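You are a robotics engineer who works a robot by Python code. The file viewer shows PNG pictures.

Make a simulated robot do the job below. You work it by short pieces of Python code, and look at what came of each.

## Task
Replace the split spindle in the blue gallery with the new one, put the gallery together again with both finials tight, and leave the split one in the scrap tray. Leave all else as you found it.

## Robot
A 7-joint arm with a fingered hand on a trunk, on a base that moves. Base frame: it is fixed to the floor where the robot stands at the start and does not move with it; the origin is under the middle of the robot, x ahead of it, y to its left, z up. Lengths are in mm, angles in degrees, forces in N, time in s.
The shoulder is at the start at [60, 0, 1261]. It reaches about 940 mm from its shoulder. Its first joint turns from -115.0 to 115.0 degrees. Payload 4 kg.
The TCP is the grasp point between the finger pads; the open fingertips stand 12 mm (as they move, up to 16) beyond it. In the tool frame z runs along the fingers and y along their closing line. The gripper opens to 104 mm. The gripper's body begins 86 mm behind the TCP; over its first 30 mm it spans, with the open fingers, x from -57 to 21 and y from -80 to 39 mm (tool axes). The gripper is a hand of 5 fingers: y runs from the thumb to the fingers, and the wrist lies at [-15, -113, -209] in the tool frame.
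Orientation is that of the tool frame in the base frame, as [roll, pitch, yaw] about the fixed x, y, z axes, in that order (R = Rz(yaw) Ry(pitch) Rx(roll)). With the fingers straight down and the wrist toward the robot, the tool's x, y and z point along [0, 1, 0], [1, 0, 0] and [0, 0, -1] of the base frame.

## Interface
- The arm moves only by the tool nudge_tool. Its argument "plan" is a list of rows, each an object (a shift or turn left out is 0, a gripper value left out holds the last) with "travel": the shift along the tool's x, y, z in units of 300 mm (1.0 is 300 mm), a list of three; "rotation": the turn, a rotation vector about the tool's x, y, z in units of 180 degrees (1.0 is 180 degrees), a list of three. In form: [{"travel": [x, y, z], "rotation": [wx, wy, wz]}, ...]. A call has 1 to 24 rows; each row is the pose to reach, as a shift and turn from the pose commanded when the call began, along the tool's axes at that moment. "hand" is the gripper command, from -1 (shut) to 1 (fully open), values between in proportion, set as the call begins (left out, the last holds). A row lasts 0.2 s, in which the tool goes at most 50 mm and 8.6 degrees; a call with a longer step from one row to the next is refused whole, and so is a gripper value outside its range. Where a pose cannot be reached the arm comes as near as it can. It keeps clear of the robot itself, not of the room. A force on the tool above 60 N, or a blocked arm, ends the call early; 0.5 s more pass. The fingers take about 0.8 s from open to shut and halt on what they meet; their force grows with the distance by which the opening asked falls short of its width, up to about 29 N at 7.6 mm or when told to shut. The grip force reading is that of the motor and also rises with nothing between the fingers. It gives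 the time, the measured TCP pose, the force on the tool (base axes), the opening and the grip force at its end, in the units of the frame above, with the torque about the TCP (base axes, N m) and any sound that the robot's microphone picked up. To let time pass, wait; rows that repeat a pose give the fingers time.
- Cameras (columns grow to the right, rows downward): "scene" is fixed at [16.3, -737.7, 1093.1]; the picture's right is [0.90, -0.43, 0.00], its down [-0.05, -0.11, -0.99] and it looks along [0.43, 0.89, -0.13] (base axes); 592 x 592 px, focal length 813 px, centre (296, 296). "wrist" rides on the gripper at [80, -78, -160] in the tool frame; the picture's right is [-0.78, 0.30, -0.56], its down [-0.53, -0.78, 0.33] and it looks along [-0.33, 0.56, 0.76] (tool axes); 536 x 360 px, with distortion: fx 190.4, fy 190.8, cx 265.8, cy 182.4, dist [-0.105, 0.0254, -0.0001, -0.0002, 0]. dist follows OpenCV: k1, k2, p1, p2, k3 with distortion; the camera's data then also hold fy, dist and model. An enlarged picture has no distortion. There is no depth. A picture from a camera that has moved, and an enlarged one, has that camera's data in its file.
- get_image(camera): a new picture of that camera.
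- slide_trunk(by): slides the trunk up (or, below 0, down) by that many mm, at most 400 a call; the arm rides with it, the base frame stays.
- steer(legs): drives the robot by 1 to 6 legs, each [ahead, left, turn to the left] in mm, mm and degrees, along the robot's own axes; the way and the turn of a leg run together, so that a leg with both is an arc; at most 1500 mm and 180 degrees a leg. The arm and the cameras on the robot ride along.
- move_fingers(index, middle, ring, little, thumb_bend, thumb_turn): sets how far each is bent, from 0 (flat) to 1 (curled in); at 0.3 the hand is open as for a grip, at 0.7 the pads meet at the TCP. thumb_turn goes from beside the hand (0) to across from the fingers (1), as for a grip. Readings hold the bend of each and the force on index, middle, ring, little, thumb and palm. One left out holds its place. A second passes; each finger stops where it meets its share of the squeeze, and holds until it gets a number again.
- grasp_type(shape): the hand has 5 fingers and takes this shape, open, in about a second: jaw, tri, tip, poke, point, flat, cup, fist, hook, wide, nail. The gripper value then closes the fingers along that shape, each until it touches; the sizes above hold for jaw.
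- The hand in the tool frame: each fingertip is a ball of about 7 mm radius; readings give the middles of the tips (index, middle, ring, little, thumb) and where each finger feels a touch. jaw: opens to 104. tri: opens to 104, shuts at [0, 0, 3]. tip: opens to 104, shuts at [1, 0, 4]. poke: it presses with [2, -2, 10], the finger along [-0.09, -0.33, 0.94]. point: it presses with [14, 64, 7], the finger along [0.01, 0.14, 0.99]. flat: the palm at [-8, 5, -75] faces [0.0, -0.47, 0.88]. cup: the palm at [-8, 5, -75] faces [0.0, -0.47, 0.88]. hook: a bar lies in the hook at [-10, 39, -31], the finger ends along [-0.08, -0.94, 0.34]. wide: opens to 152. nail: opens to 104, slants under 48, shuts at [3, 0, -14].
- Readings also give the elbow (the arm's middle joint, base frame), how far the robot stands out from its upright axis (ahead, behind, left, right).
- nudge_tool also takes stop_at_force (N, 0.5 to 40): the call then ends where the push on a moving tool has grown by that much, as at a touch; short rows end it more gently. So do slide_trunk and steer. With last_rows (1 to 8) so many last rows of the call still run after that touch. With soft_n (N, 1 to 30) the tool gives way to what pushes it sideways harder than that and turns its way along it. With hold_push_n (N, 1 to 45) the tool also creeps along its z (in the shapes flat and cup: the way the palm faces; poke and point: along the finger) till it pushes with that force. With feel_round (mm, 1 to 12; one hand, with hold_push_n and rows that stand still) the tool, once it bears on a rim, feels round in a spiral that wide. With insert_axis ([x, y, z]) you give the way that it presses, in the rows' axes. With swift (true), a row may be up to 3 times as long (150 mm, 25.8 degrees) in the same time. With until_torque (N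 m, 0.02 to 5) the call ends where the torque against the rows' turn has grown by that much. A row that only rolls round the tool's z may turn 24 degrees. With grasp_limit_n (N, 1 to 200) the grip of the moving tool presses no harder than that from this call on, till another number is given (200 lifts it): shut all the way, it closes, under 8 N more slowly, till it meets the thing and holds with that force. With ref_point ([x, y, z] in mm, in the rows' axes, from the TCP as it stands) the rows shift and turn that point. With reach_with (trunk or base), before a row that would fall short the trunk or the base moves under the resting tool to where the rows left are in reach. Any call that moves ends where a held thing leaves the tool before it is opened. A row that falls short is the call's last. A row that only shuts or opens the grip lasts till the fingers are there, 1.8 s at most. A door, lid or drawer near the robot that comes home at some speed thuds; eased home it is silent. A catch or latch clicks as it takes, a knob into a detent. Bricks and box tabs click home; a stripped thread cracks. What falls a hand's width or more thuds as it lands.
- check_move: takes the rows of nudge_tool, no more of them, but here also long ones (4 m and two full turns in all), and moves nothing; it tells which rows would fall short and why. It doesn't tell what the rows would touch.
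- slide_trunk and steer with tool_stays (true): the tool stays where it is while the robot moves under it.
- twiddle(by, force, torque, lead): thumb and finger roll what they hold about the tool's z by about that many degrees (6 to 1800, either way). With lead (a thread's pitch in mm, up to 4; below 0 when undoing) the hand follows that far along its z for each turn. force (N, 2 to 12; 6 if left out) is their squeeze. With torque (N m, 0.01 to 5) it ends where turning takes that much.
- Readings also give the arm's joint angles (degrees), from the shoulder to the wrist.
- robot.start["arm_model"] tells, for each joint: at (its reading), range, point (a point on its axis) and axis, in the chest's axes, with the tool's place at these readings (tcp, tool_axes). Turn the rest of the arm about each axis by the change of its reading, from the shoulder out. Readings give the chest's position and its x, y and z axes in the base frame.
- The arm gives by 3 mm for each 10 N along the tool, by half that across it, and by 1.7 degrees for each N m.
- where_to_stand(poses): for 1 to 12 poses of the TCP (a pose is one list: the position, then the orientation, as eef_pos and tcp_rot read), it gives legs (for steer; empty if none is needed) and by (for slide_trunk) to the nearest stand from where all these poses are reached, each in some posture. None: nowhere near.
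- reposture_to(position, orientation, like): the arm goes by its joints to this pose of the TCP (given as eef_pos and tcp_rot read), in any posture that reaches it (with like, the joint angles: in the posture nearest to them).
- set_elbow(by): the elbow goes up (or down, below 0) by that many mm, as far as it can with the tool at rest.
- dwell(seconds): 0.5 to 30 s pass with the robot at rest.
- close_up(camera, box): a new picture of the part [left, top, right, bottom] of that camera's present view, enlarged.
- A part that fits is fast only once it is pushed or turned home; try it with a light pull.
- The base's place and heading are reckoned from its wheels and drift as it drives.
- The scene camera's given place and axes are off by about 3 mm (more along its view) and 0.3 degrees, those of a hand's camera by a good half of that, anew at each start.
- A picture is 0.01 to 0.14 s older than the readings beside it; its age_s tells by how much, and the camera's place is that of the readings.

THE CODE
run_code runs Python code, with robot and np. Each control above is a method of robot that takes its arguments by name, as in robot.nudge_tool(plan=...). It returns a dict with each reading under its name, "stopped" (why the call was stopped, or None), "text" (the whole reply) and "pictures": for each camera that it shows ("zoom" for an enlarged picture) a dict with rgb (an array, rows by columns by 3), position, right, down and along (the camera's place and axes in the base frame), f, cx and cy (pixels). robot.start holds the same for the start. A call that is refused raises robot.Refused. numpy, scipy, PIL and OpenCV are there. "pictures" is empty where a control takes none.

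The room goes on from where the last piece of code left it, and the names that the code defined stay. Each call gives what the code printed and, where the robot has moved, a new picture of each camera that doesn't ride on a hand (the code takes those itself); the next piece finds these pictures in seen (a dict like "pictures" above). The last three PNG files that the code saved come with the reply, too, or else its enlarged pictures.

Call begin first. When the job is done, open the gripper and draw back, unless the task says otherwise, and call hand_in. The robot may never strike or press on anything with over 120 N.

Request:
begin()

```text
The code runs in /workdir/runs/start0.
time: 0.0
eef_pos: [303.3, -337.1, 1077.6]
tcp_rot: [-179.9, -0.1, 90.0]
ft_force: [-0.8, -0.4, 0.0]
ft_torque: [0.0, -0.01, -0.01]
opening: 103.6
gripper_force: 0.0
shape: jaw
bend: [0.3, 0.3, 0.3, 0.3, 0.3, 0.97]
finger forces: [0.1, 0.0, 0.0, 0.0, 0.0, 0.0]
fingertips: [[5.8, 58.0, 2.8], [-11.2, 59.2, 3.7], [-28.1, 58.2, 0.5], [-42.7, 56.2, -19.4], [0.6, -59.2, 2.0]]
joint angles: [26.4, 42.1, -54.4, 115.1, -94.4, -66.8, 50.2]
elbow: [270.1, -101.7, 1522.3]
trunk travel left (down, up): [-841.0, 149.0]
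robot x, y, heading: [-0.4, 2.8, -0.1]
stands out: [380.0, 276.0, 276.0, 407.0]
chest position: [1.4, -0.9, 1260.2]
chest axes: [[1.0, 0.0, -0.001], [0.0, 1.0, 0.0004], [0.001, -0.0004, 1.0]]
at 0 s; pictures: scene
```

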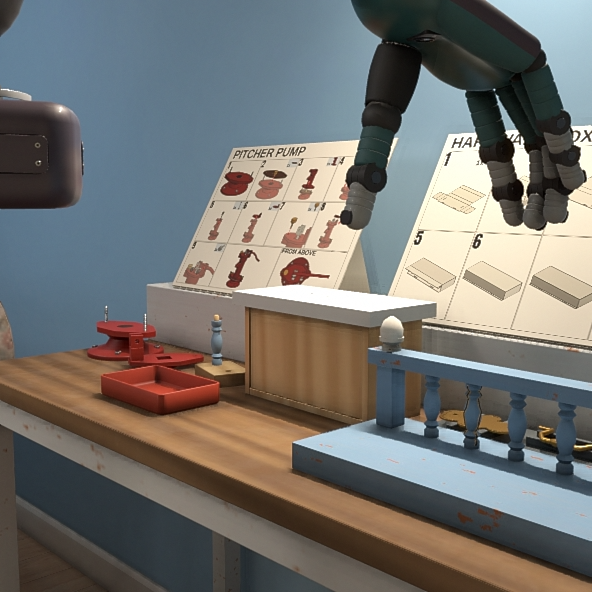

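```python
print(robot.start.keys())
print(robot.start['text'])
print(robot.start['arm_model'])
from PIL import Image
def save(p,name,scale=1):
    im=Image.fromarray(np.asarray(p['rgb']).astype(np.uint8))
    if scale!=1: im=im.resize((int(im.width*scale),int(im.height*scale)),Image.LANCZOS)
    im.save(name)
r=robot.get_image(camera='wrist')
print(r['pictures'].keys())
p=r['pictures']['wrist']
print({k:v for k,v in p.items() if k!='rgb'})
save(p,'w.png',2)
r=robot.close_up(camera='scene',box=[350,290,592,532])
save(r['pictures']['zoom'],'z1.png')
print({k:v for k,v in r['pictures']['zoom'].items() if k!='rgb'})
r=robot.close_up(camera='scene',box=[80,270,280,470])
save(r['pictures']['zoom'],'z2.png')
```

```text
dict_keys(['stopped', 'text', 'time', 'eef_pos', 'tcp_rot', 'ft_force', 'ft_torque', 'opening', 'gripper_force', 'shape', 'bend', 'finger forces', 'fingertips', 'joint angles', 'elbow', 'trunk travel left (down, up)', 'robot x, y, heading', 'stands out', 'chest position', 'chest axes', 'pictures', 'arm_model'])
time: 0.0
eef_pos: [303.3, -337.1, 1077.6]
tcp_rot: [-179.9, -0.1, 90.0]
ft_force: [-0.8, -0.4, 0.0]
ft_torque: [0.0, -0.01, -0.01]
opening: 103.6
gripper_force: 0.0
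shape: jaw
bend: [0.3, 0.3, 0.3, 0.3, 0.3, 0.97]
finger forces: [0.1, 0.0, 0.0, 0.0, 0.0, 0.0]
fingertips: [[5.8, 58.0, 2.8], [-11.2, 59.2, 3.7], [-28.1, 58.2, 0.5], [-42.7, 56.2, -19.4], [0.6, -59.2, 2.0]]
joint angles: [26.4, 42.1, -54.4, 115.1, -94.4, -66.8, 50.2]
elbow: [270.1, -101.7, 1522.3]
trunk travel left (down, up): [-841.0, 149.0]
robot x, y, heading: [-0.4, 2.8, -0.1]
stands out: [380.0, 276.0, 276.0, 407.0]
chest position: [1.4, -0.9, 1260.2]
chest axes: [[1.0, 0.0, -0.001], [0.0, 1.0, 0.0004], [0.001, -0.0004, 1.0]]
{'at': [26.39, 42.1, -54.42, 115.12, -94.39, -66.79, 50.25], 'range': [[-112.0, 112.0], [-18.0, 155.0], [-147.0, 147.0], [2.0, 152.0], [-164.0, 164.0], [-115.0, 115.0], [-172.0, 172.0]], 'point': [[58.9, 0.5, -99.8], [58.8, 0.5, 0.2], [121.7, -30.7, 78.2], [268.7, -103.6, 260.1], [242.8, -182.8, 185.3], [187.7, -351.1, 26.3], [229.9, -351.2, -29.6]], 'axis': [[0.001, -0.0004, -1.0], [0.4445, 0.8958, 0.0001], [0.5998, -0.2977, 0.7427], [0.7997, 0.2528, -0.5446], [-0.2314, -0.7072, -0.6681], [-0.6136, 0.639, -0.4638], [0.6027, -0.0006, -0.798]], 'slides': [False, False, False, False, False, False, False], 'tcp': [301.4, -336.3, -182.8], 'tool_axes': [[-0.0002, 1.0, -0.0008], [1.0, 0.0002, 0.0011], [0.0011, -0.0008, -1.0]]}
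dict_keys(['wrist'])
{'position': array([ 225.8, -257.7, 1238.4]), 'right': array([ 0.2986, -0.7755,  0.5564]), 'down': array([-0.7756, -0.5368, -0.3321]), 'along': array([ 0.5562, -0.3324, -0.7617]), 'f': 190.4, 'cx': 265.8, 'cy': 182.4, 'fy': 190.8, 'dist': array([-1.05e-01,  2.54e-02, -1.00e-04, -2.00e-04,  0.00e+00]), 'model': 'radial', 'age_s': 0.021}
{'position': array([  16.3, -737.7, 1093.1]), 'right': array([ 0.9005, -0.4349,  0.    ]), 'down': array([-0.0549, -0.1136, -0.992 ]), 'along': array([ 0.4314,  0.8933, -0.1262]), 'f': 1989.4, 'cx': -132.1, 'cy': 14.7, 'age_s': 0.027}
at 0 s; pictures: w.png, z1.png, z2.png
```

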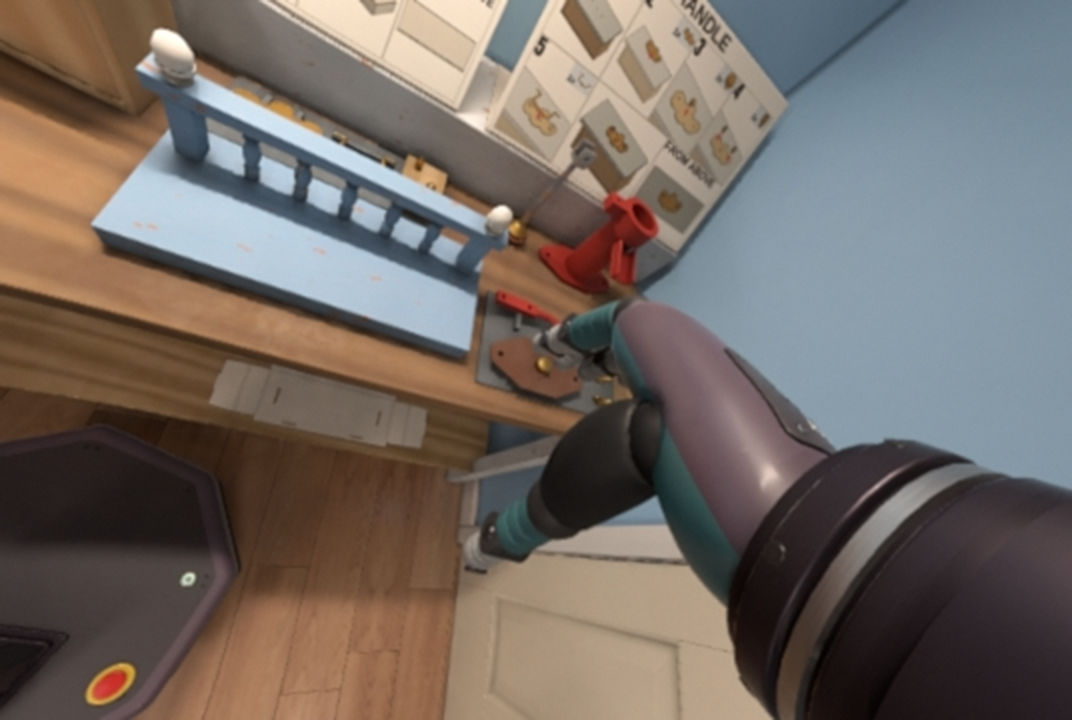

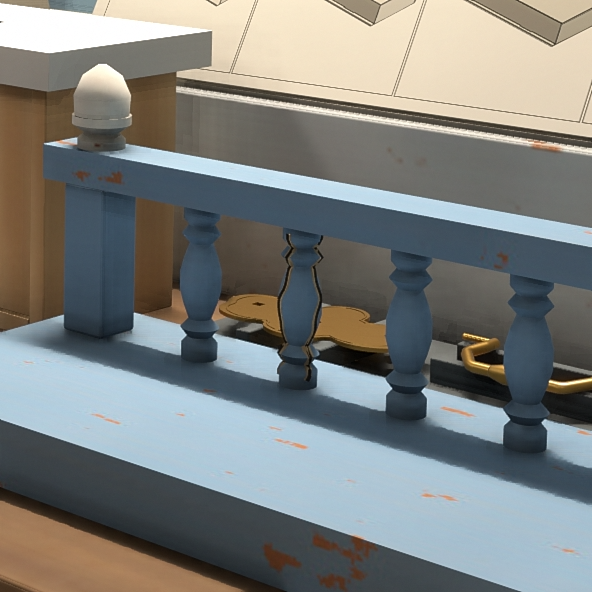

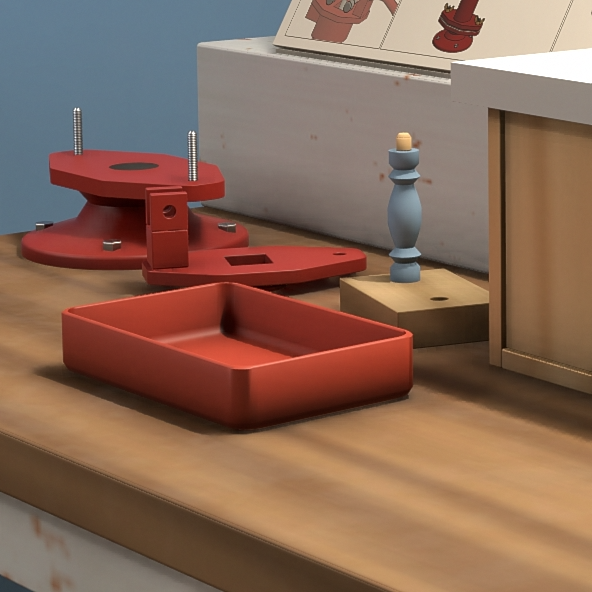

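```python
import cv2
from scipy.spatial.transform import Rotation as Rot
np.set_printoptions(precision=1,suppress=True,linewidth=160)
def zoom(cam,box,name=None):
    r=robot.close_up(camera=cam,box=[int(b) for b in box]); p=r['pictures']['zoom']
    if name: save(p,name)
    return p
def ray(p,u,v):
    f=p['f']; fy=p.get('fy',f)
    if 'dist' in p and p['dist'] is not None:
        K=np.array([[f,0,p['cx']],[0,fy,p['cy']],[0,0,1.]])
        xy=cv2.undistortPointsIter(np.array([[[u,v]]],float),K,np.array(p['dist'],float),None,None,(3,100,1e-9))[0,0]
    else: xy=np.array([(u-p['cx'])/f,(v-p['cy'])/fy])
    d=np.array(p['along'])+xy[0]*np.array(p['right'])+xy[1]*np.array(p['down'])
    return np.array(p['position'],float),d/np.linalg.norm(d)
def proj(p,X):
    d=np.array(X,float)-p['position']; x=d@p['right']; y=d@p['down']; z=d@p['along']
    x/=z;y/=z; f=p['f']; fy=p.get('fy',f)
    if 'dist' in p and p['dist'] is not None:
        k1,k2,p1,p2,k3=p['dist']; r2=x*x+y*y; s=1+k1*r2+k2*r2*r2+k3*r2**3
        x,y=x*s+2*p1*x*y+p2*(r2+2*x*x), y*s+p1*(r2+2*y*y)+2*p2*x*y
    return np.array([p['cx']+f*x,p['cy']+fy*y])
def tri(*obs):
    A=np.zeros((3,3));b=np.zeros(3);rs=[]
    for p,u,v in obs:
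        o,d=ray(p,u,v); M=np.eye(3)-np.outer(d,d); A+=M; b+=M@o; rs.append((o,d))
    X=np.linalg.solve(A,b)
    return X,[float(np.linalg.norm(np.cross(X-o,d))) for o,d in rs]
def onz(p,u,v,z):
    o,d=ray(p,u,v); return o+d*(z-o[2])/d[2]
W0=p; S0=robot.start['pictures']['scene']
zs1=zoom('scene',[350,300,450,400],'a.png')
zw1=zoom('wrist',[30,0,180,150],'b.png')
zw2=zoom('wrist',[150,50,300,200],'c.png')
for q in (zw1,zw2): print({k:v for k,v in q.items() if k!='rgb'}, q['rgb'].shape)
```

```text
{'position': array([ 225.8, -257.7, 1238.4]), 'right': array([ 0.3, -0.8,  0.6]), 'down': array([-0.8, -0.5, -0.3]), 'along': array([ 0.6, -0.3, -0.8]), 'f': 398.3, 'cx': 636.1, 'cy': 426.6, 'age_s': 0.021} (357, 536, 3)
{'position': array([ 225.8, -257.7, 1238.4]), 'right': array([ 0.3, -0.8,  0.6]), 'down': array([-0.8, -0.5, -0.3]), 'along': array([ 0.6, -0.3, -0.8]), 'f': 420.6, 'cx': 366.9, 'cy': 316.9, 'age_s': 0.021} (357, 536, 3)
at 0 s; pictures: a.png, b.png, c.png
```

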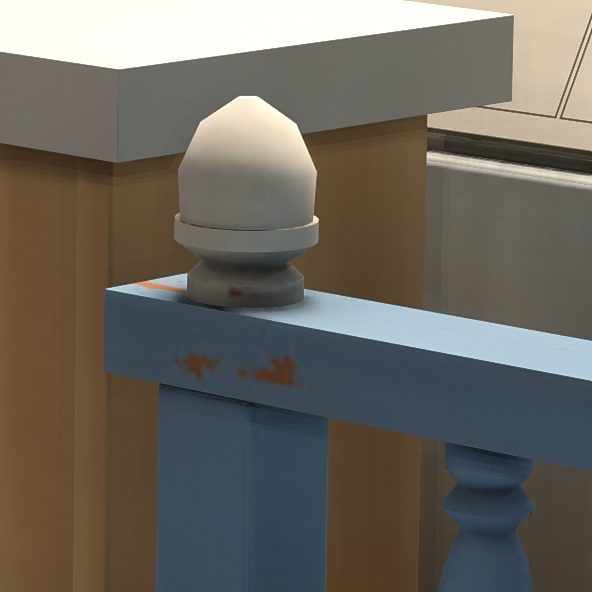

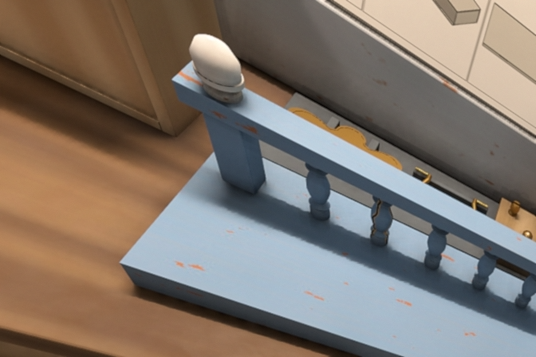

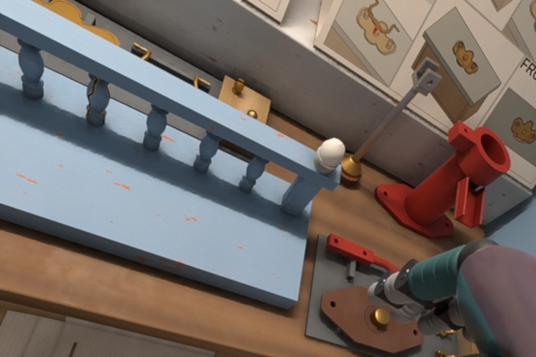

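```python
print('finial L tip',tri((zs1,247,96),(zw1,199,35)))
print('rail corner top front-left',tri((zs1,105,289),(zw1,172,81)))
print('base corner top',tri((S0,292,443),(zw1,121,263)))
print('base corner bot',tri((S0,293,469),(zw1,133,285)))
```

```text
finial L tip (array([498.9,  25.2, 955. ]), [4.094461535159497, 4.094461535159798])
rail corner top front-left (array([478.7,  37.7, 918.5]), [1.499966841705449, 1.4999668417054106])
base corner top (array([373.7,  12. , 831.3]), [0.015538070276230624, 0.015538070276196565])
base corner bot (array([374.1,  13.2, 802.4]), [1.1499535767636426, 1.1499535767636402])
at 0 s; pictures: none, as the robot has not moved
```

```python
print('base R front corner',onz(zw2,297,303,831))
print('finial R tip',onz(zw2,337,139,955))
for uv in [(320,218),(380,243),(432,267),(480,289),(523,306)]: print('sp',onz(zw1,*uv,831))
zs2=zoom('scene',[80,270,280,470])
print('tray corners bottom',onz(zs2,240,428,800),onz(zs2,412,393,800),onz(zs2,63,365,800))
print('block',onz(zs2,413,347,800),onz(zs2,341,310,800))
print('box', onz(S0,247,393,800),onz(S0,365,422,800))
zs3=zoom('scene',[170,300,270,400],'a.png')
```

```text
base R front corner [ 482.9 -347.5  831. ]
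finial R tip [ 595.9 -279.2  955. ]
sp [512.9 -34.4 831. ]
sp [530.1 -83.3 831. ]
sp [ 544.1 -132.8  831. ]
sp [ 558.8 -183.8  831. ]
sp [ 577.1 -232.7  831. ]
tray corners bottom [312.8 289.2 800. ] [403.9 313.3 800. ] [266.7 439.9 800. ]
block [436.6 399.6 800. ] [431.1 497.1 800. ]
box [460.5 348.3 800. ] [539.2 140.7 800. ]
at 0 s; pictures: a.png
```

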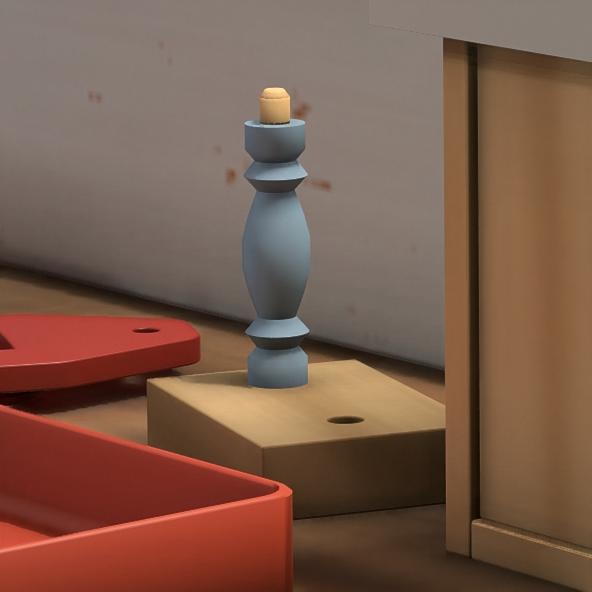

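```python
ST={}
def upd(r):
    for k,v in r.items():
        if k not in('pictures',): ST[k]=v
    return r
upd(robot.start)
def Rm(rpy): return Rot.from_euler('xyz',rpy,degrees=True).as_matrix()
def rpy(R): return Rot.from_matrix(R).as_euler('xyz',degrees=True)
def cur(): return np.array(ST['eef_pos'],float),Rm(ST['tcp_rot'])
def Rdown(yaw): return Rm([180,0,90+yaw])
def rows_to(P,R,step=35,rstep=7,P0=None,R0=None):
    if P0 is None: P0,R0=cur()
    d=R0.T@(np.array(P,float)-P0); w=Rot.from_matrix(R0.T@R).as_rotvec(degrees=True)
    n=int(max(1,np.ceil(np.linalg.norm(d)/step),np.ceil(np.linalg.norm(w)/rstep)))
    return [{'travel':list(map(float,d*(i+1)/n/300)),'rotation':list(map(float,w*(i+1)/n/180))} for i in range(n)]
def brief(r=None):
    r=r or ST
    print('t',r['time'],'pos',r['eef_pos'],'rot',r['tcp_rot'],'F',r['ft_force'],'T',r['ft_torque'],'open',r['opening'],'gf',r['gripper_force'],'ff',r.get('finger forces'),'STOP' if r['stopped'] else '',r['stopped'] or '')
def goto(P,R=None,step=35,rstep=7,quiet=False,**kw):
    if R is None: R=cur()[1]
    for it in range(6):
        rows=rows_to(P,R,step,rstep)
        r=upd(robot.nudge_tool(plan=rows[:24],**kw))
        if r['stopped'] or len(rows)<=24: break
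    if not quiet: brief(r)
    return r
def chk(P,R):
    P0,R0=cur()
    rows=rows_to(P,R,200,45)
    return robot.check_move(plan=rows)['text']
def wp(name=None,s=2):
    p=robot.get_image(camera='wrist')['pictures']['wrist']
    if name: save(p,name,s)
    return p
print(chk([380,-60,1090],Rdown(17)))
r=goto([380,-60,1090],Rdown(17))
print(r['text'])
W1=wp('w.png')
```

```text
every row is in reach
fingertips at the last pose, as now bent (base frame): [[433.0, -37.0, 1087.0], [439.0, -53.0, 1086.0], [444.0, -69.0, 1090.0], [446.0, -84.0, 1109.0], [323.0, -77.0, 1087.0]]
t 3.0 pos [380.2, -59.6, 1089.2] rot [-179.9, -0.2, 106.9] F [0.4, 0.0, 0.5] T [-0.02, -0.02, 0.01] open 103.6 gf 0.0 ff [0.0, 0.1, 0.0, 0.1, 0.1, 0.0]  
time: 3.0
eef_pos: [380.2, -59.6, 1089.2]
tcp_rot: [-179.9, -0.2, 106.9]
ft_force: [0.4, 0.0, 0.5]
ft_torque: [-0.02, -0.02, 0.01]
opening: 103.6
gripper_force: 0.0
shape: jaw
bend: [0.3, 0.3, 0.3, 0.3, 0.3, 0.97]
finger forces: [0.0, 0.1, 0.0, 0.1, 0.1, 0.0]
fingertips: [[5.8, 58.0, 2.8], [-11.2, 59.2, 3.7], [-28.1, 58.2, 0.5], [-42.7, 56.2, -19.4], [0.6, -59.2, 2.0]]
joint angles: [-17.4, 16.4, -47.4, 139.3, -87.5, -36.1, 54.6]
elbow: [152.9, 28.9, 1595.1]
joints allow a turn about the tool's z of: [260.0, -310.0]
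trunk travel left (down, up): [-841.0, 149.0]
robot x, y, heading: [-0.4, 2.8, -0.1]
stands out: [458.0, 276.0, 276.0, 276.0]
chest position: [1.2, 1.8, 1261.0]
chest axes: [[1.0, 0.0, -0.0008], [0.0, 1.0, -0.0005], [0.0008, 0.0005, 1.0]]
at 3 s; pictures: scene, w.png
```

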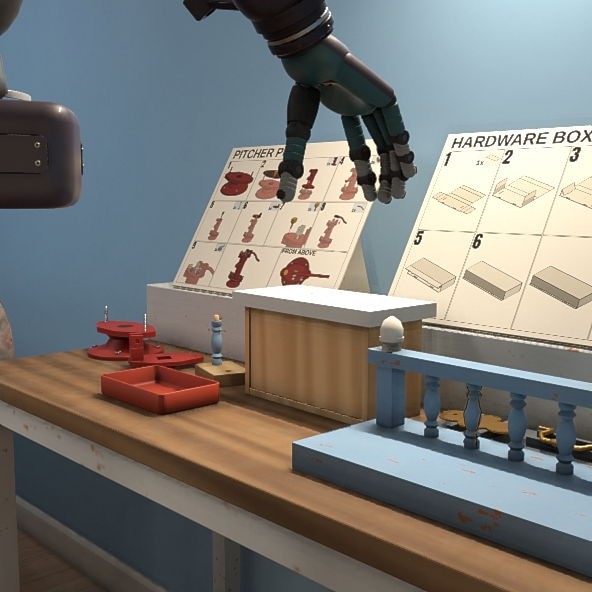

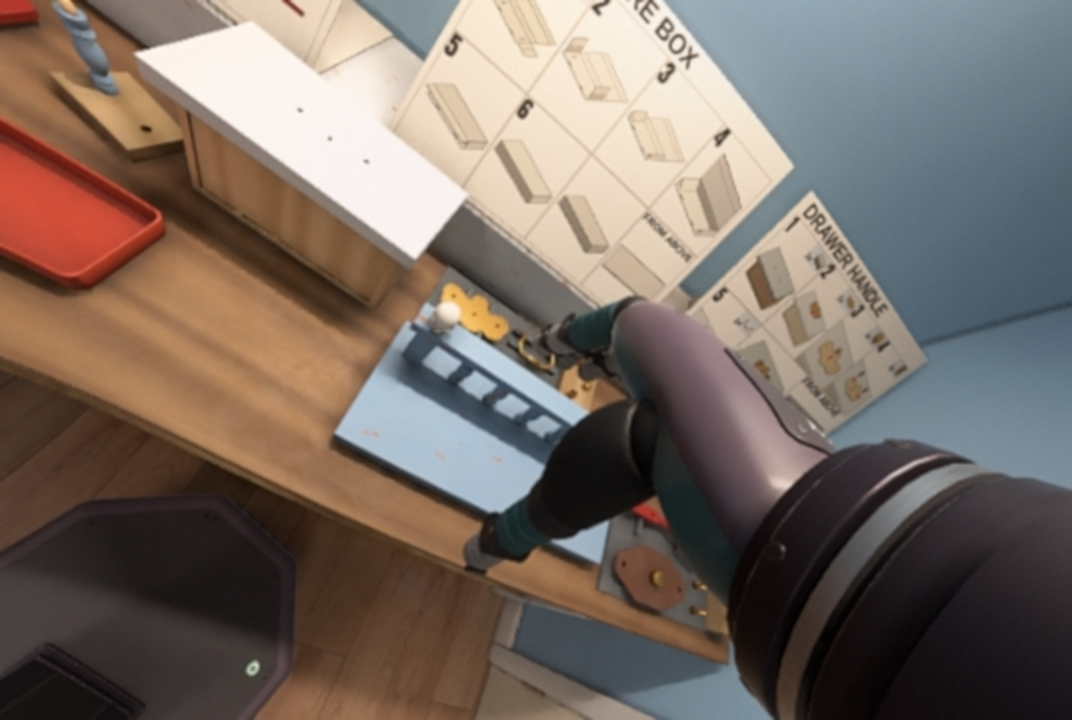

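```python
from PIL import ImageDraw
def wz(X,w=90,name=None,s=2,p=None):
    p=p or wp()
    u,v=proj(p,X); h=w*360/536
    l=int(np.clip(round(u-w/2),0,536-w)); t=int(np.clip(round(v-h/2),0,360-h))
    z=zoom('wrist',[l,t,l+w,t+round(h)])
    if name: save(z,name,s)
    return z
def sz(X,w=100,name=None,s=1):
    u,v=proj(S0,X)
    l=int(np.clip(round(u-w/2),0,592-w)); t=int(np.clip(round(v-w/2),0,592-w))
    z=zoom('scene',[l,t,l+w,t+w])
    if name: save(z,name,s)
    return z
A1=wz([500,0,900],110,'a.png')
A2=wz([440,440,850],110,'b.png')
A3=wz([540,-110,870],110,'c.png')
```

```text
at 3 s; pictures: a.png, b.png, c.png
```

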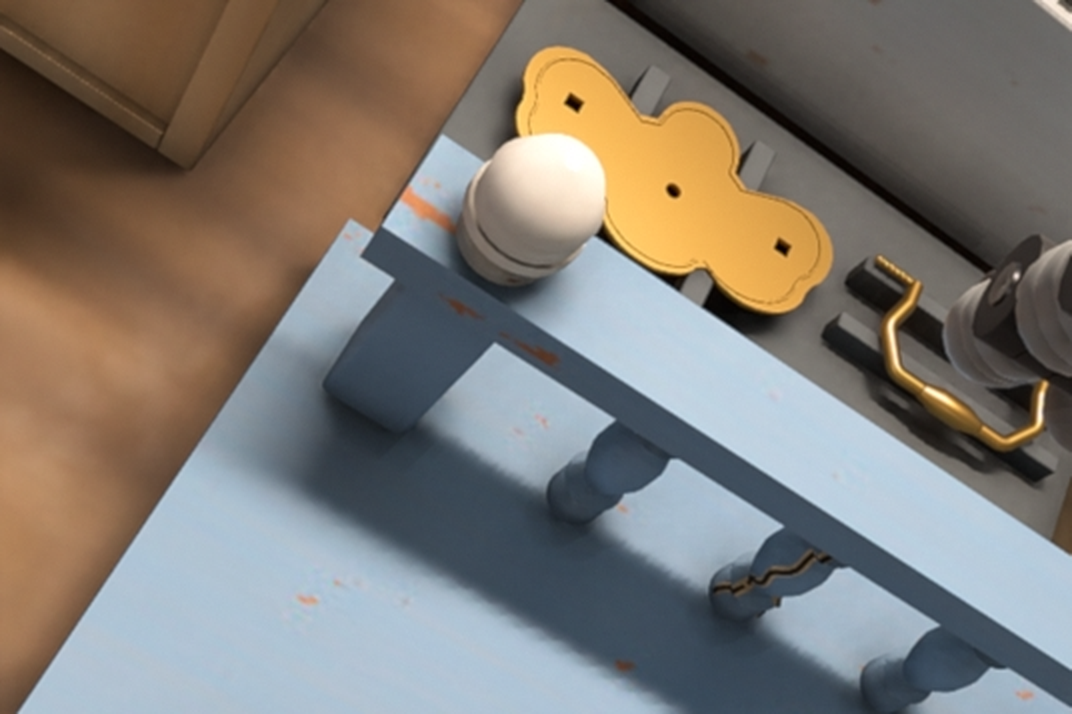

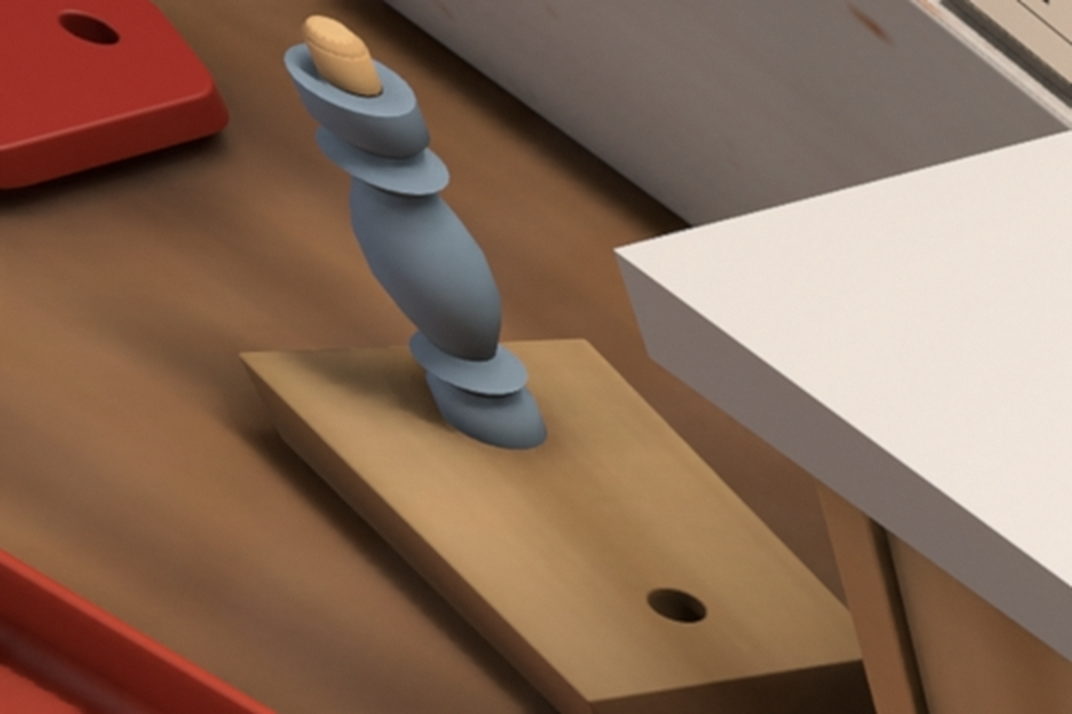

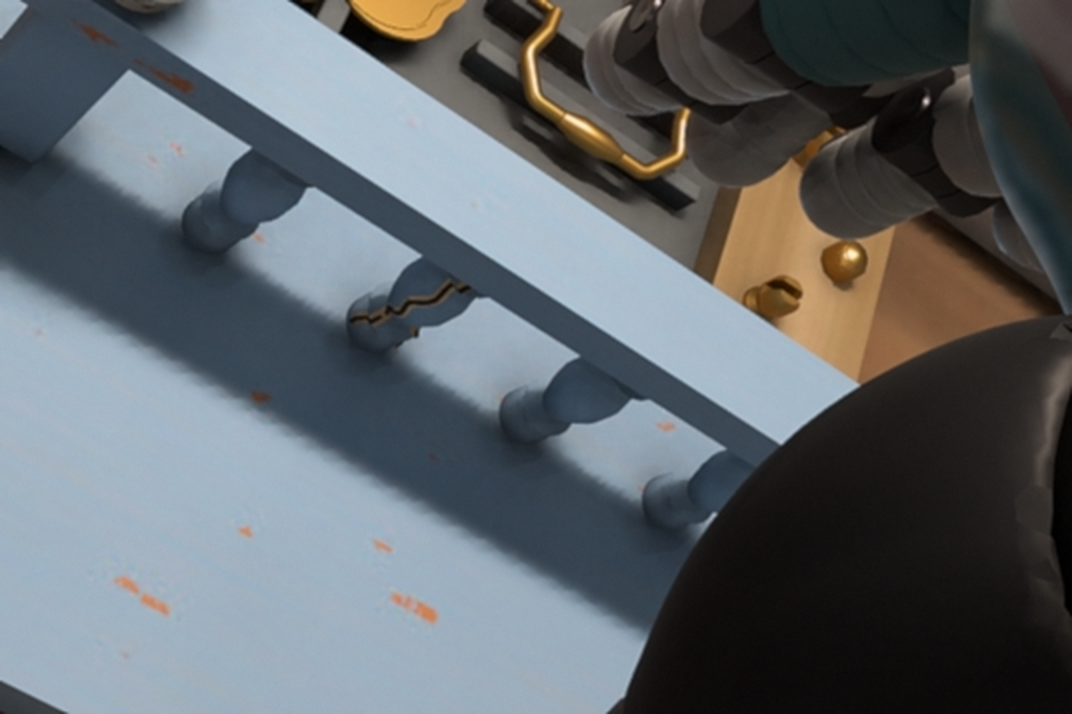

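```python
def virt(z,X,mm,N=600,up=(0,0,1),NH=None):
    NH=NH or N
    o=np.array(z['position'],float); a=np.array(X,float)-o; D=np.linalg.norm(a); a/=D
    up=np.array(up,float)
    r=np.cross(a,up); r/=np.linalg.norm(r); d=np.cross(a,r)
    f=N*D/mm
    Kv=np.array([[f,0,N/2],[0,f,NH/2],[0,0,1]]); Kz=np.array([[z['f'],0,z['cx']],[0,z['f'],z['cy']],[0,0,1]])
    Rv=np.array([r,d,a]); Rz=np.array([z['right'],z['down'],z['along']],float)
    H=Kz@Rz@Rv.T@np.linalg.inv(Kv)
    im=cv2.warpPerspective(np.asarray(z['rgb']).astype(np.uint8),H,(N,NH),flags=cv2.INTER_CUBIC|cv2.WARP_INVERSE_MAP)
    return dict(rgb=im,position=o,right=r,down=d,along=a,f=f,cx=N/2,cy=NH/2,src=z,tcp=z.get('tcp'))
def wv(X,mm=80,N=600,name=None,p=None,up=(0,0,1),NH=None):
    p=p or wp()
    X=np.array(X,float); o=p['position']; a=X-o; a/=np.linalg.norm(a)
    r=np.cross(a,up); r/=np.linalg.norm(r); d=np.cross(a,r)
    k=(NH or N)/N
    pts=np.array([proj(p,X+sx*r*mm/2+sy*d*mm/2*k) for sx in(-1,1) for sy in(-1,1)])
    c=(pts.max(0)+pts.min(0))/2; e=pts.max(0)-pts.min(0)
    w=int(min(536,max(89,e[0]*0.9,e[1]*0.9*536/360))); h=int(round(w*360/536))
    l=int(np.clip(round(c[0]-w/2),0,536-w)); t=int(np.clip(round(c[1]-h/2),0,360-h))
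    z=zoom('wrist',[l,t,l+w,t+h]); z['tcp']=cur()
    v=virt(z,X,mm,N,up,NH)
    if name: save(v,name)
    return v
def ticks(im,step=50):
    im=np.ascontiguousarray(im.copy())
    for x in range(0,im.shape[1],step):
        for y in range(0,im.shape[0],step):
            cv2.drawMarker(im,(x,y),(0,255,0),cv2.MARKER_CROSS,5,1)
    return im
def mosaic(vs,name,cols=3,tk=False):
    ims=[np.asarray(v['rgb'] if isinstance(v,dict) else v).astype(np.uint8) for v in vs]
    if tk: ims=[ticks(i) for i in ims]
    h,w=ims[0].shape[:2]; rows=(len(ims)+cols-1)//cols
    M=np.zeros((rows*h,cols*w,3),np.uint8)
    for i,m in enumerate(ims): M[i//cols*h:i//cols*h+h,i%cols*w:i%cols*w+w]=m
    Image.fromarray(M).save(name)
a=np.radians(17); Nn=np.array([np.cos(a),np.sin(a),0]); Uu=np.array([-np.sin(a),np.cos(a),0]); Z=np.array([0,0,1.])
FP={'rFL':np.array([478.7,37.7,918.5]),'rBL':np.array([478.7,37.7,918.5])+30*Nn,'rFR':np.array([478.7,37.7,918.5])-345*Uu,'rBR':np.array([478.7,37.7,918.5])-345*Uu+30*Nn,'bFL':np.array([373.7,12,831.]),'bFR':np.array([482.9,-347.5,831.])}
VIEWS=[]
def cornerviews(name):
    p=wp(); vs={k:wv(X,40,300,p=p) for k,X in FP.items()}
    VIEWS.append(vs); mosaic(list(vs.values()),name,3,True)
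goto([400,-230,1060],Rdown(17))
cornerviews('a.png')
goto([480,-250,1070],Rdown(60))
cornerviews('b.png')
wp('c.png')
```

```text
t 4.8 pos [398.0, -230.6, 1060.8] rot [179.8, 0.3, 107.0] F [0.4, -0.2, 0.8] T [0.04, 0.0, -0.01] open 103.6 gf 0.1 ff [0.1, 0.0, 0.1, 0.0, 0.0, 0.0]  
t 7.2 pos [482.2, -251.9, 1068.8] rot [180.0, 0.0, 150.1] F [-0.4, 0.3, 0.4] T [0.02, -0.02, 0.05] open 103.6 gf 0.0 ff [0.0, 0.0, 0.0, 0.0, 0.0, 0.0]
at 7 s; pictures: scene, a.png, b.png, c.png
```

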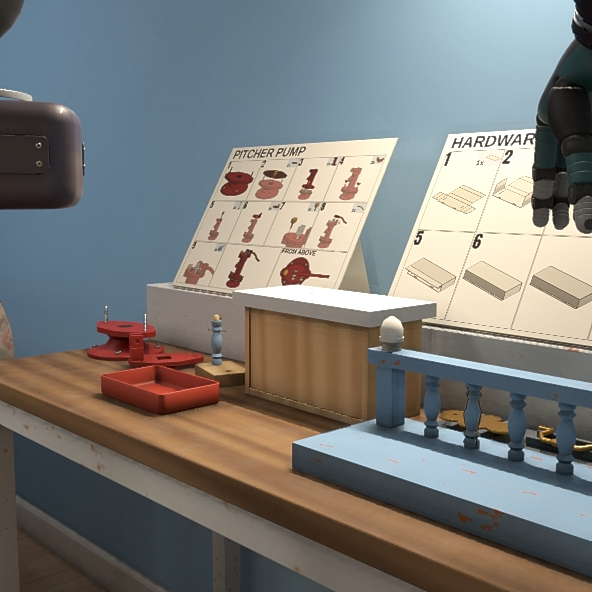

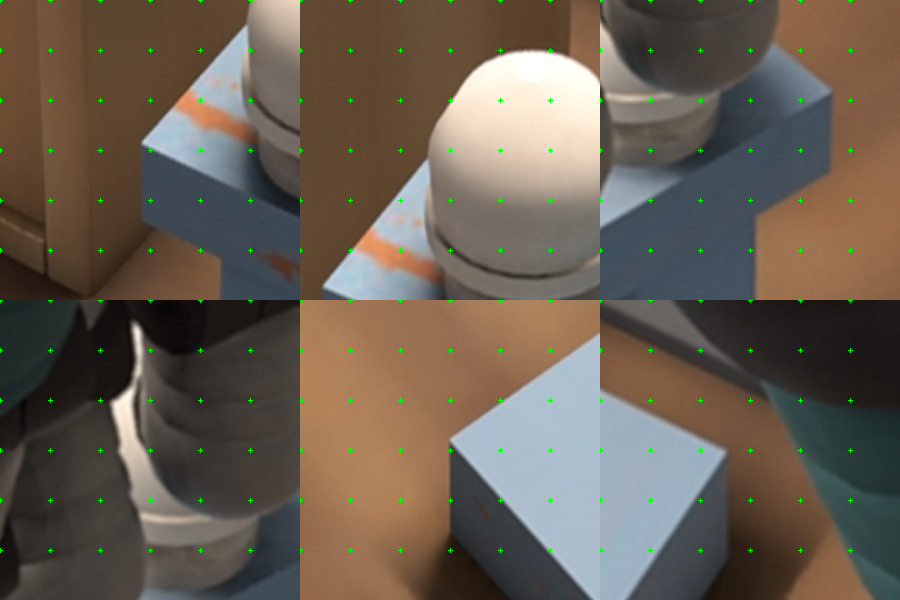

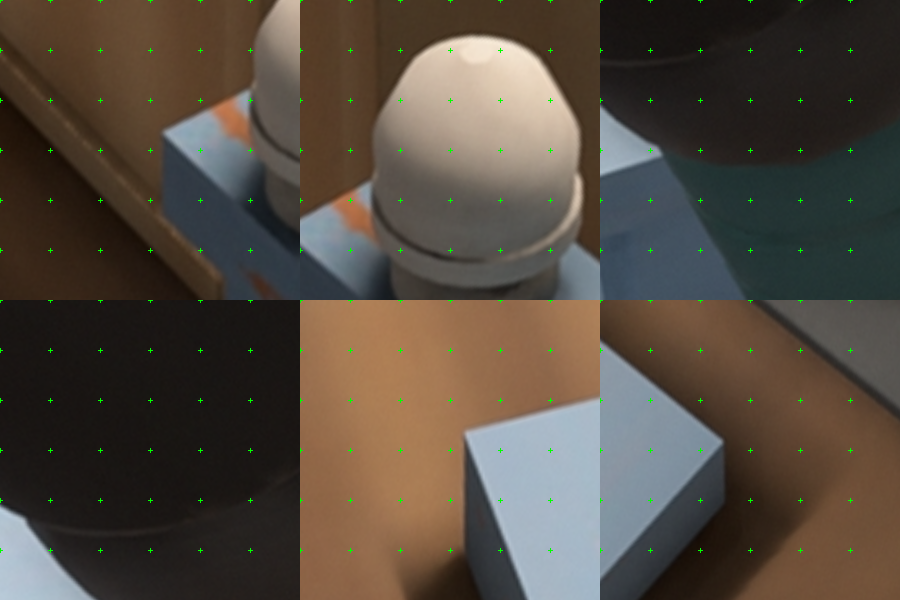

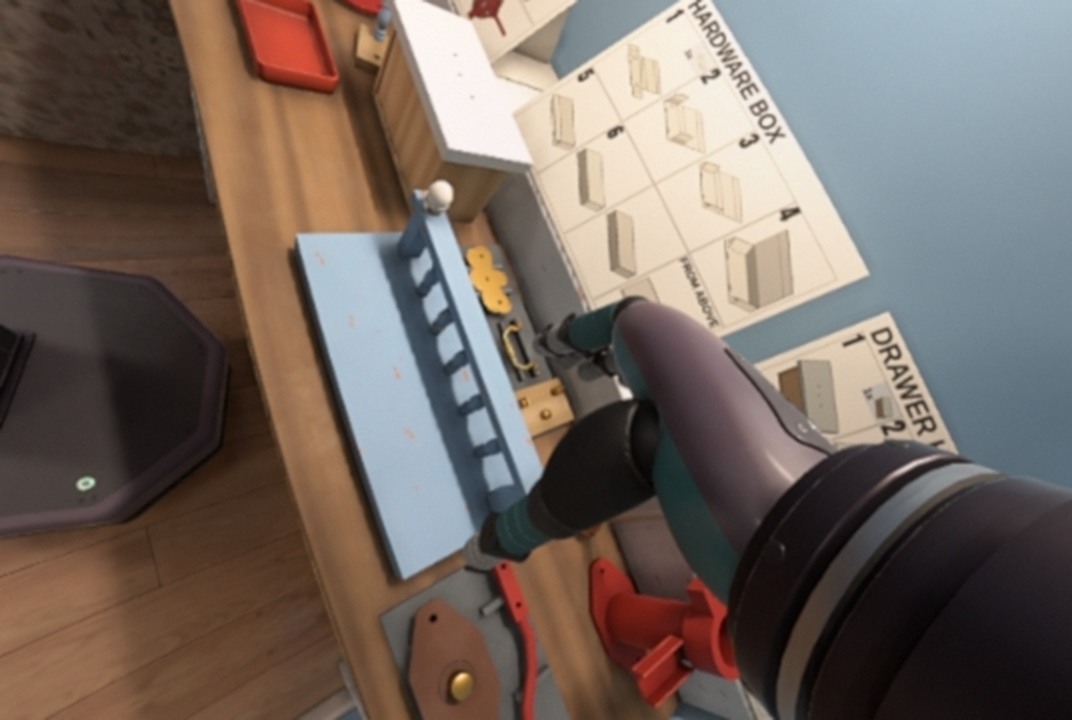

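```python
OBS=[]
def add(name,v,u,w): OBS.append((name,v,float(u),float(w)))
v=VIEWS[0]; add('rFL',v['rFL'],141,144); add('rFR',v['rFR'],231,90); add('bFL',v['bFL'],149,140); add('bFR',v['bFR'],127,151); add('fL',v['rBL'],232,70)
v=VIEWS[1]; add('rFL',v['rFL'],163,132); add('bFL',v['bFL'],164,132); add('bFR',v['bFR'],124,141); add('fL',v['rBL'],177,51)
print(tri((VIEWS[0]['rBL'],232,70),(VIEWS[1]['rBL'],177,51),(zs1,247,97)))
print(onz(VIEWS[0]['rFR'],231,90,918.5))
FP={'rFL':np.array([478.7,37.7,918.5]),'fL':np.array([499,25,955.]),'rFR':onz(VIEWS[0]['rFR'],231,90,918.5),'fR':np.array([595.9,-279.2,955.]),'bFL':np.array([373.7,12,831.]),'bFR':np.array([482.9,-347.5,831.])}
goto([560,-400,1080],Rdown(60))
cornerviews('a.png')
goto([450,-330,1070],Rdown(-25))
cornerviews('b.png')
goto([400,-120,1050],Rdown(-25))
cornerviews('c.png')
```

```text
(array([500.4,  22.4, 955.9]), [1.8790591070271212, 0.777942283732393, 1.1989704144801694])
[ 586.  -306.8  918.5]
t 8.9 pos [559.9, -397.1, 1080.0] rot [180.0, -0.1, 150.1] F [-0.5, 0.2, 0.4] T [-0.03, -0.04, 0.02] open 103.6 gf 0.0 ff [0.0, 0.0, 0.0, 0.0, 0.1, 0.0]  
t 12.0 pos [449.5, -330.1, 1071.6] rot [179.9, -0.1, 65.1] F [0.1, -0.1, -0.1] T [-0.01, 0.01, -0.04] open 103.6 gf 0.0 ff [0.0, 0.0, 0.1, 0.0, 0.0, 0.1]  
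t 14.0 pos [399.8, -118.6, 1047.8] rot [179.8, 0.1, 64.7] F [0.4, 0.7, 0.1] T [0.0, 0.04, 0.0] open 103.6 gf 0.1 ff [0.0, 0.0, 0.1, 0.1, 0.0, 0.1]
at 14 s; pictures: scene, a.png, b.png, c.png
```

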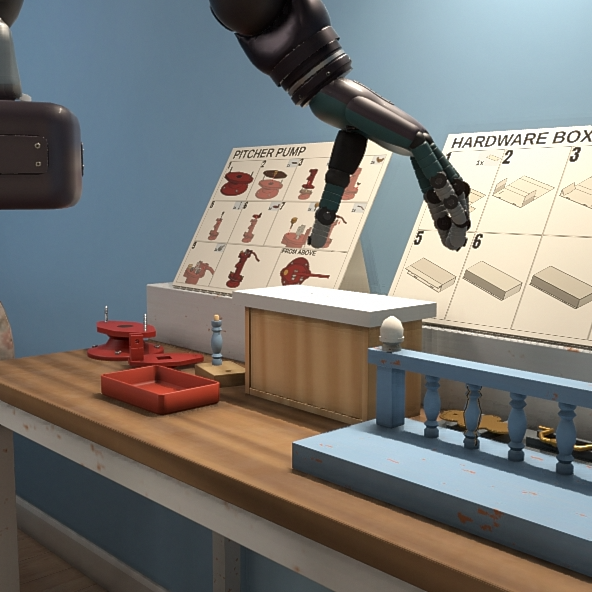

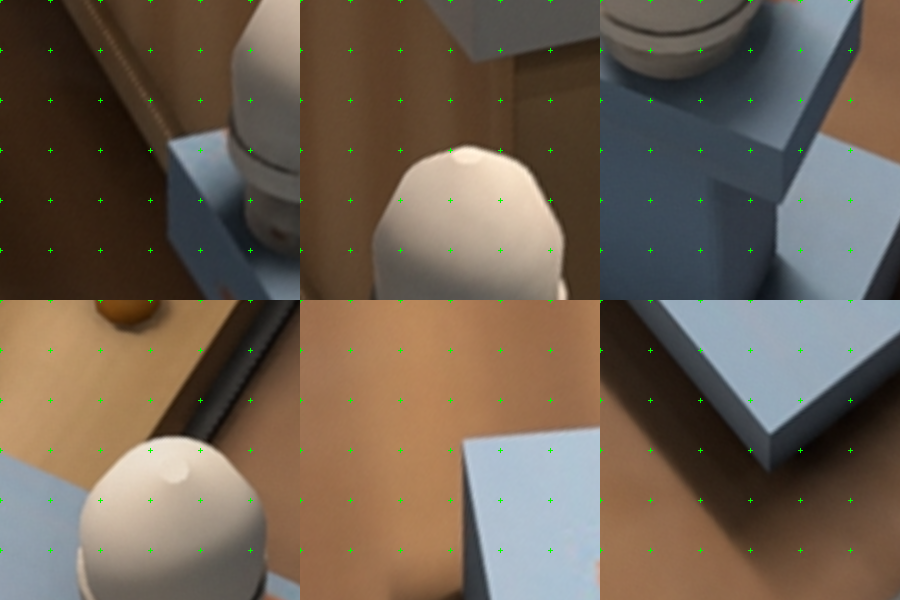

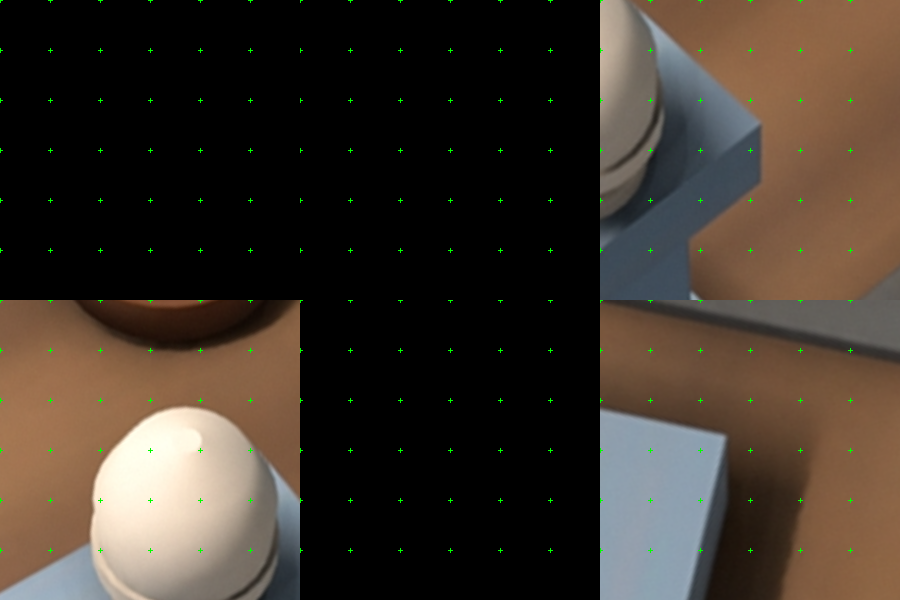

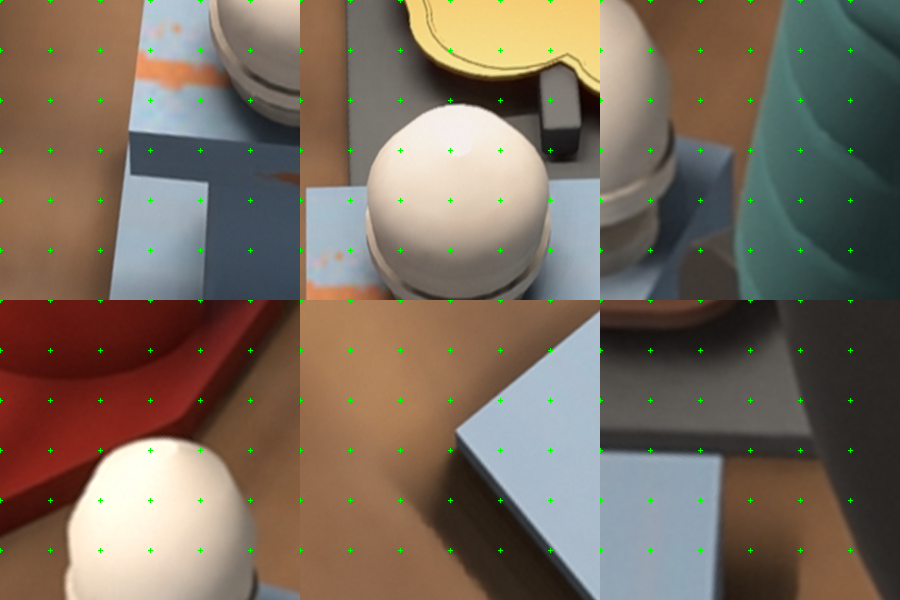

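```python
v=VIEWS[2]; add('rFL',v['rFL'],168,142); add('fL',v['fL'],167,155); add('rFR',v['rFR'],181,150); add('fR',v['fR'],174,170); add('bFL',v['bFL'],163,140); add('bFR',v['bFR'],170,131)
v=VIEWS[3]; add('rFR',v['rFR'],161,124); add('fR',v['fR'],186,141); add('bFR',v['bFR'],127,135)
v=VIEWS[4]; add('rFL',v['rFL'],129,130); add('fL',v['fL'],159,141); add('rFR',v['rFR'],133,149); add('fR',v['fR'],163,147); add('bFL',v['bFL'],156,130); add('bFR',v['bFR'],123,156)
add('rFL',dict(A1,tcp=(np.array([380.2,-59.6,1089.2]),Rm([-179.9,-0.2,106.9]))),381/2,227/2)
from scipy.optimize import least_squares
def corr(v,c):
    P,R=v['tcp']; dR=R@Rot.from_rotvec(c[3:6],degrees=True).as_matrix()@R.T
    q=dict(v); q['position']=np.array(v['position'])+R@c[:3]
    for k in('right','down','along'): q[k]=dR@np.array(v[k])
    return q
def BA(OBS,FP,sp=2.0,sr=0.2):
    names=sorted({o[0] for o in OBS})
    def res(x,pri=True):
        c=x[:6]; out=[]
        for n,v,u,w in OBS:
            X=x[6+3*names.index(n):9+3*names.index(n)]; q=corr(v,c)
            D=np.linalg.norm(X-q['position'])
            out+=list((proj(q,X)-[u,w])*D/q['f']/0.4)
        if pri: out+=list(c[:3]/sp)+list(c[3:]/sr)
        return np.array(out)
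    x0=np.r_[np.zeros(6),np.concatenate([FP[n] for n in names])]
    s=least_squares(res,x0)
    cov=np.linalg.inv(s.jac.T@s.jac)
    print('cam',np.round(s.x[:6],2).tolist(),'sd',np.round(np.sqrt(np.diag(cov))[:6],2).tolist())
    pts={n:s.x[6+3*i:9+3*i] for i,n in enumerate(names)}
    for i,n in enumerate(names): print(n,pts[n],np.sqrt(np.diag(cov))[6+3*i:9+3*i])
    r=res(s.x,False).reshape(-1,2)*0.4
    print([(o[0],np.round(e,1).tolist()) for o,e in zip(OBS,r)])
    return s.x[:6],pts
CC,PT=BA(OBS,FP)
```

```text
cam [1.25, -0.42, 0.33, 0.25, -0.09, 0.11] sd [0.7, 0.54, 2.0, 0.08, 0.09, 0.06]
bFL [373.9  15.9 825.6] [0.4 0.5 2.2]
bFR [ 485.1 -347.5  826.2] [0.3 0.3 2.2]
fL [501.2  25.8 950.1] [0.4 0.5 2.1]
fR [ 596.6 -283.5  950.4] [0.4 0.3 2.1]
rFL [481.1  43.1 912.4] [0.4 0.3 2.1]
rFR [ 589.9 -309.7  912. ] [0.4 0.3 2.1]
[('rFL', [0.6, -1.1]), ('rFR', [-0.1, -0.6]), ('bFL', [0.5, -0.7]), ('bFR', [-0.4, -0.5]), ('fL', [0.5, -0.9]), ('rFL', [-0.7, 0.4]), ('bFL', [-0.7, 0.2]), ('bFR', [-0.1, 0.4]), ('fL', [-0.8, 0.4]), ('rFL', [0.3, 0.2]), ('fL', [0.4, 0.2]), ('rFR', [0.3, 0.1]), ('fR', [0.2, -0.0]), ('bFL', [0.2, 0.2]), ('bFR', [0.1, 0.5]), ('rFR', [-0.2, 0.7]), ('fR', [-0.2, 0.4]), ('bFR', [0.2, 0.4]), ('rFL', [0.4, 0.3]), ('fL', [-0.1, 0.5]), ('rFR', [0.2, 0.0]), ('fR', [0.1, -0.2]), ('bFL', [-0.2, 0.1]), ('bFR', [-0.1, -0.1]), ('rFL', [-0.5, -0.1])]
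at 14 s; pictures: none, as the robot has not moved
```

```python
_zoom=zoom
def wp(name=None,s=2):
    p=robot.get_image(camera='wrist')['pictures']['wrist']; p['tcp']=cur(); p=corr(p,CC)
    if name: save(p,name,s)
    return p
def zoom(cam,box,name=None):
    p=_zoom(cam,box,name)
    if cam=='wrist': p['tcp']=cur(); p=corr(p,CC)
    return p
FL=PT['fL'].copy(); FR=PT['fR'].copy()
EU=(FR-FL)*[1,1,0]; LEN=np.linalg.norm(EU); EU/=LEN; EN=np.array([-EU[1],EU[0],0]); YAW=np.degrees(np.arctan2(EN[1],EN[0]))
print(LEN,EU,EN,YAW)
def G(s,n,z): return np.array([FL[0],FL[1],0])+s*EU+n*EN+z*Z
def toG(X): d=np.array(X,float)-[FL[0],FL[1],0]; return np.array([d@EU,d@EN,d[2]])
for k in PT: print(k,toG(PT[k]))
def settle(P,R=None,tol=0.5,n=3,**kw):
    if R is None: R=cur()[1]
    for i in range(n):
        P0,R0=cur()
        if np.linalg.norm(P0-P)<tol and np.degrees(Rot.from_matrix(R0.T@R).magnitude())<0.3: break
        goto(P,R,quiet=True,**kw)
    brief()
goto(G(0,0,1020),Rdown(YAW))
r=upd(robot.grasp_type(shape='tip')); print(r['text'])
def hand(mm,n=1,**kw):
    h=-1.0 if mm<=0 else float(np.clip(mm/52-1,-1,1))
    r=upd(robot.nudge_tool(plan=[{'travel':[0,0,0]}]*n,hand=h,**kw)); return r
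r=hand(45); print(r['text'])
wp('a.png')
sz(G(0,0,990),200,'b.png')
```

```text
323.6990755916619 [ 0.3 -1.   0. ] [1.  0.3 0. ] 17.125506450238095
bFL [ -28.  -124.7  825.6]
bFR [ 352.  -125.4  826.2]
fL [  0.    0.  950.1]
fR [323.7  -0.  950.4]
rFL [-22.4 -14.2 912.4]
rFR [346.8 -14.1 912. ]
t 16.7 pos [502.1, 25.8, 1019.7] rot [-179.5, 0.2, 107.2] F [-0.3, -0.2, -0.9] T [0.0, -0.02, -0.01] open 103.6 gf 0.1 ff [0.0, 0.0, 0.0, 0.1, 0.0, 0.0]  
time: 17.6
eef_pos: [502.0, 25.7, 1019.8]
tcp_rot: [-179.7, 0.1, 107.3]
ft_force: [-0.8, 0.0, 0.9]
ft_torque: [-0.01, -0.02, 0.01]
opening: 103.1
gripper_force: 0.1
shape: tip
bend: [0.31, 0.92, 0.93, 0.93, 0.3, 0.97]
finger forces: [0.0, 0.1, 0.0, 0.0, 0.0, 0.0]
fingertips: [[1.1, 58.2, 2.8], [-8.4, -2.4, -44.8], [-25.3, -6.9, -52.5], [-37.6, -9.6, -57.1], [0.6, -59.2, 2.0]]
joint angles: [-29.4, 41.4, -38.7, 122.0, -62.7, -34.6, 58.7]
elbow: [262.8, 114.3, 1521.7]
trunk travel left (down, up): [-841.0, 149.0]
robot x, y, heading: [-0.4, 2.8, -0.1]
stands out: [567.0, 276.0, 276.0, 276.0]
chest position: [2.1, 1.1, 1260.2]
chest axes: [[1.0, 0.0, -0.0014], [0.0, 1.0, -0.001], [0.0014, 0.001, 1.0]]
time: 19.1
eef_pos: [502.1, 25.7, 1019.7]
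tcp_rot: [-179.7, 0.1, 107.1]
ft_force: [0.3, 0.0, 0.6]
mean force: [0.28, -0.09, 0.04]
ft_torque: [-0.02, -0.02, 0.03]
opening: 42.9
gripper_force: 0.1
shape: tip
bend: [0.52, 0.93, 0.95, 0.96, 0.53, 1.0]
finger forces: [0.0, 0.0, 0.0, 0.0, 0.1, 0.0]
fingertips: [[0.0, 29.1, 3.9], [-9.3, -3.5, -47.9], [-25.1, -7.9, -54.4], [-36.6, -8.2, -62.1], [0.0, -29.3, 2.9]]
joint angles: [-29.4, 41.4, -38.7, 122.0, -62.8, -34.7, 58.7]
elbow: [262.8, 114.3, 1521.7]
joints allow a turn about the tool's z of: [230.0, -320.0]
trunk travel left (down, up): [-841.0, 149.0]
robot x, y, heading: [-0.4, 2.8, -0.1]
stands out: [552.0, 276.0, 276.0, 276.0]
chest position: [2.2, 1.1, 1260.2]
chest axes: [[1.0, 0.0, -0.0014], [0.0, 1.0, -0.001], [0.0014, 0.001, 1.0]]
at 19 s; pictures: scene, a.png, b.png
```

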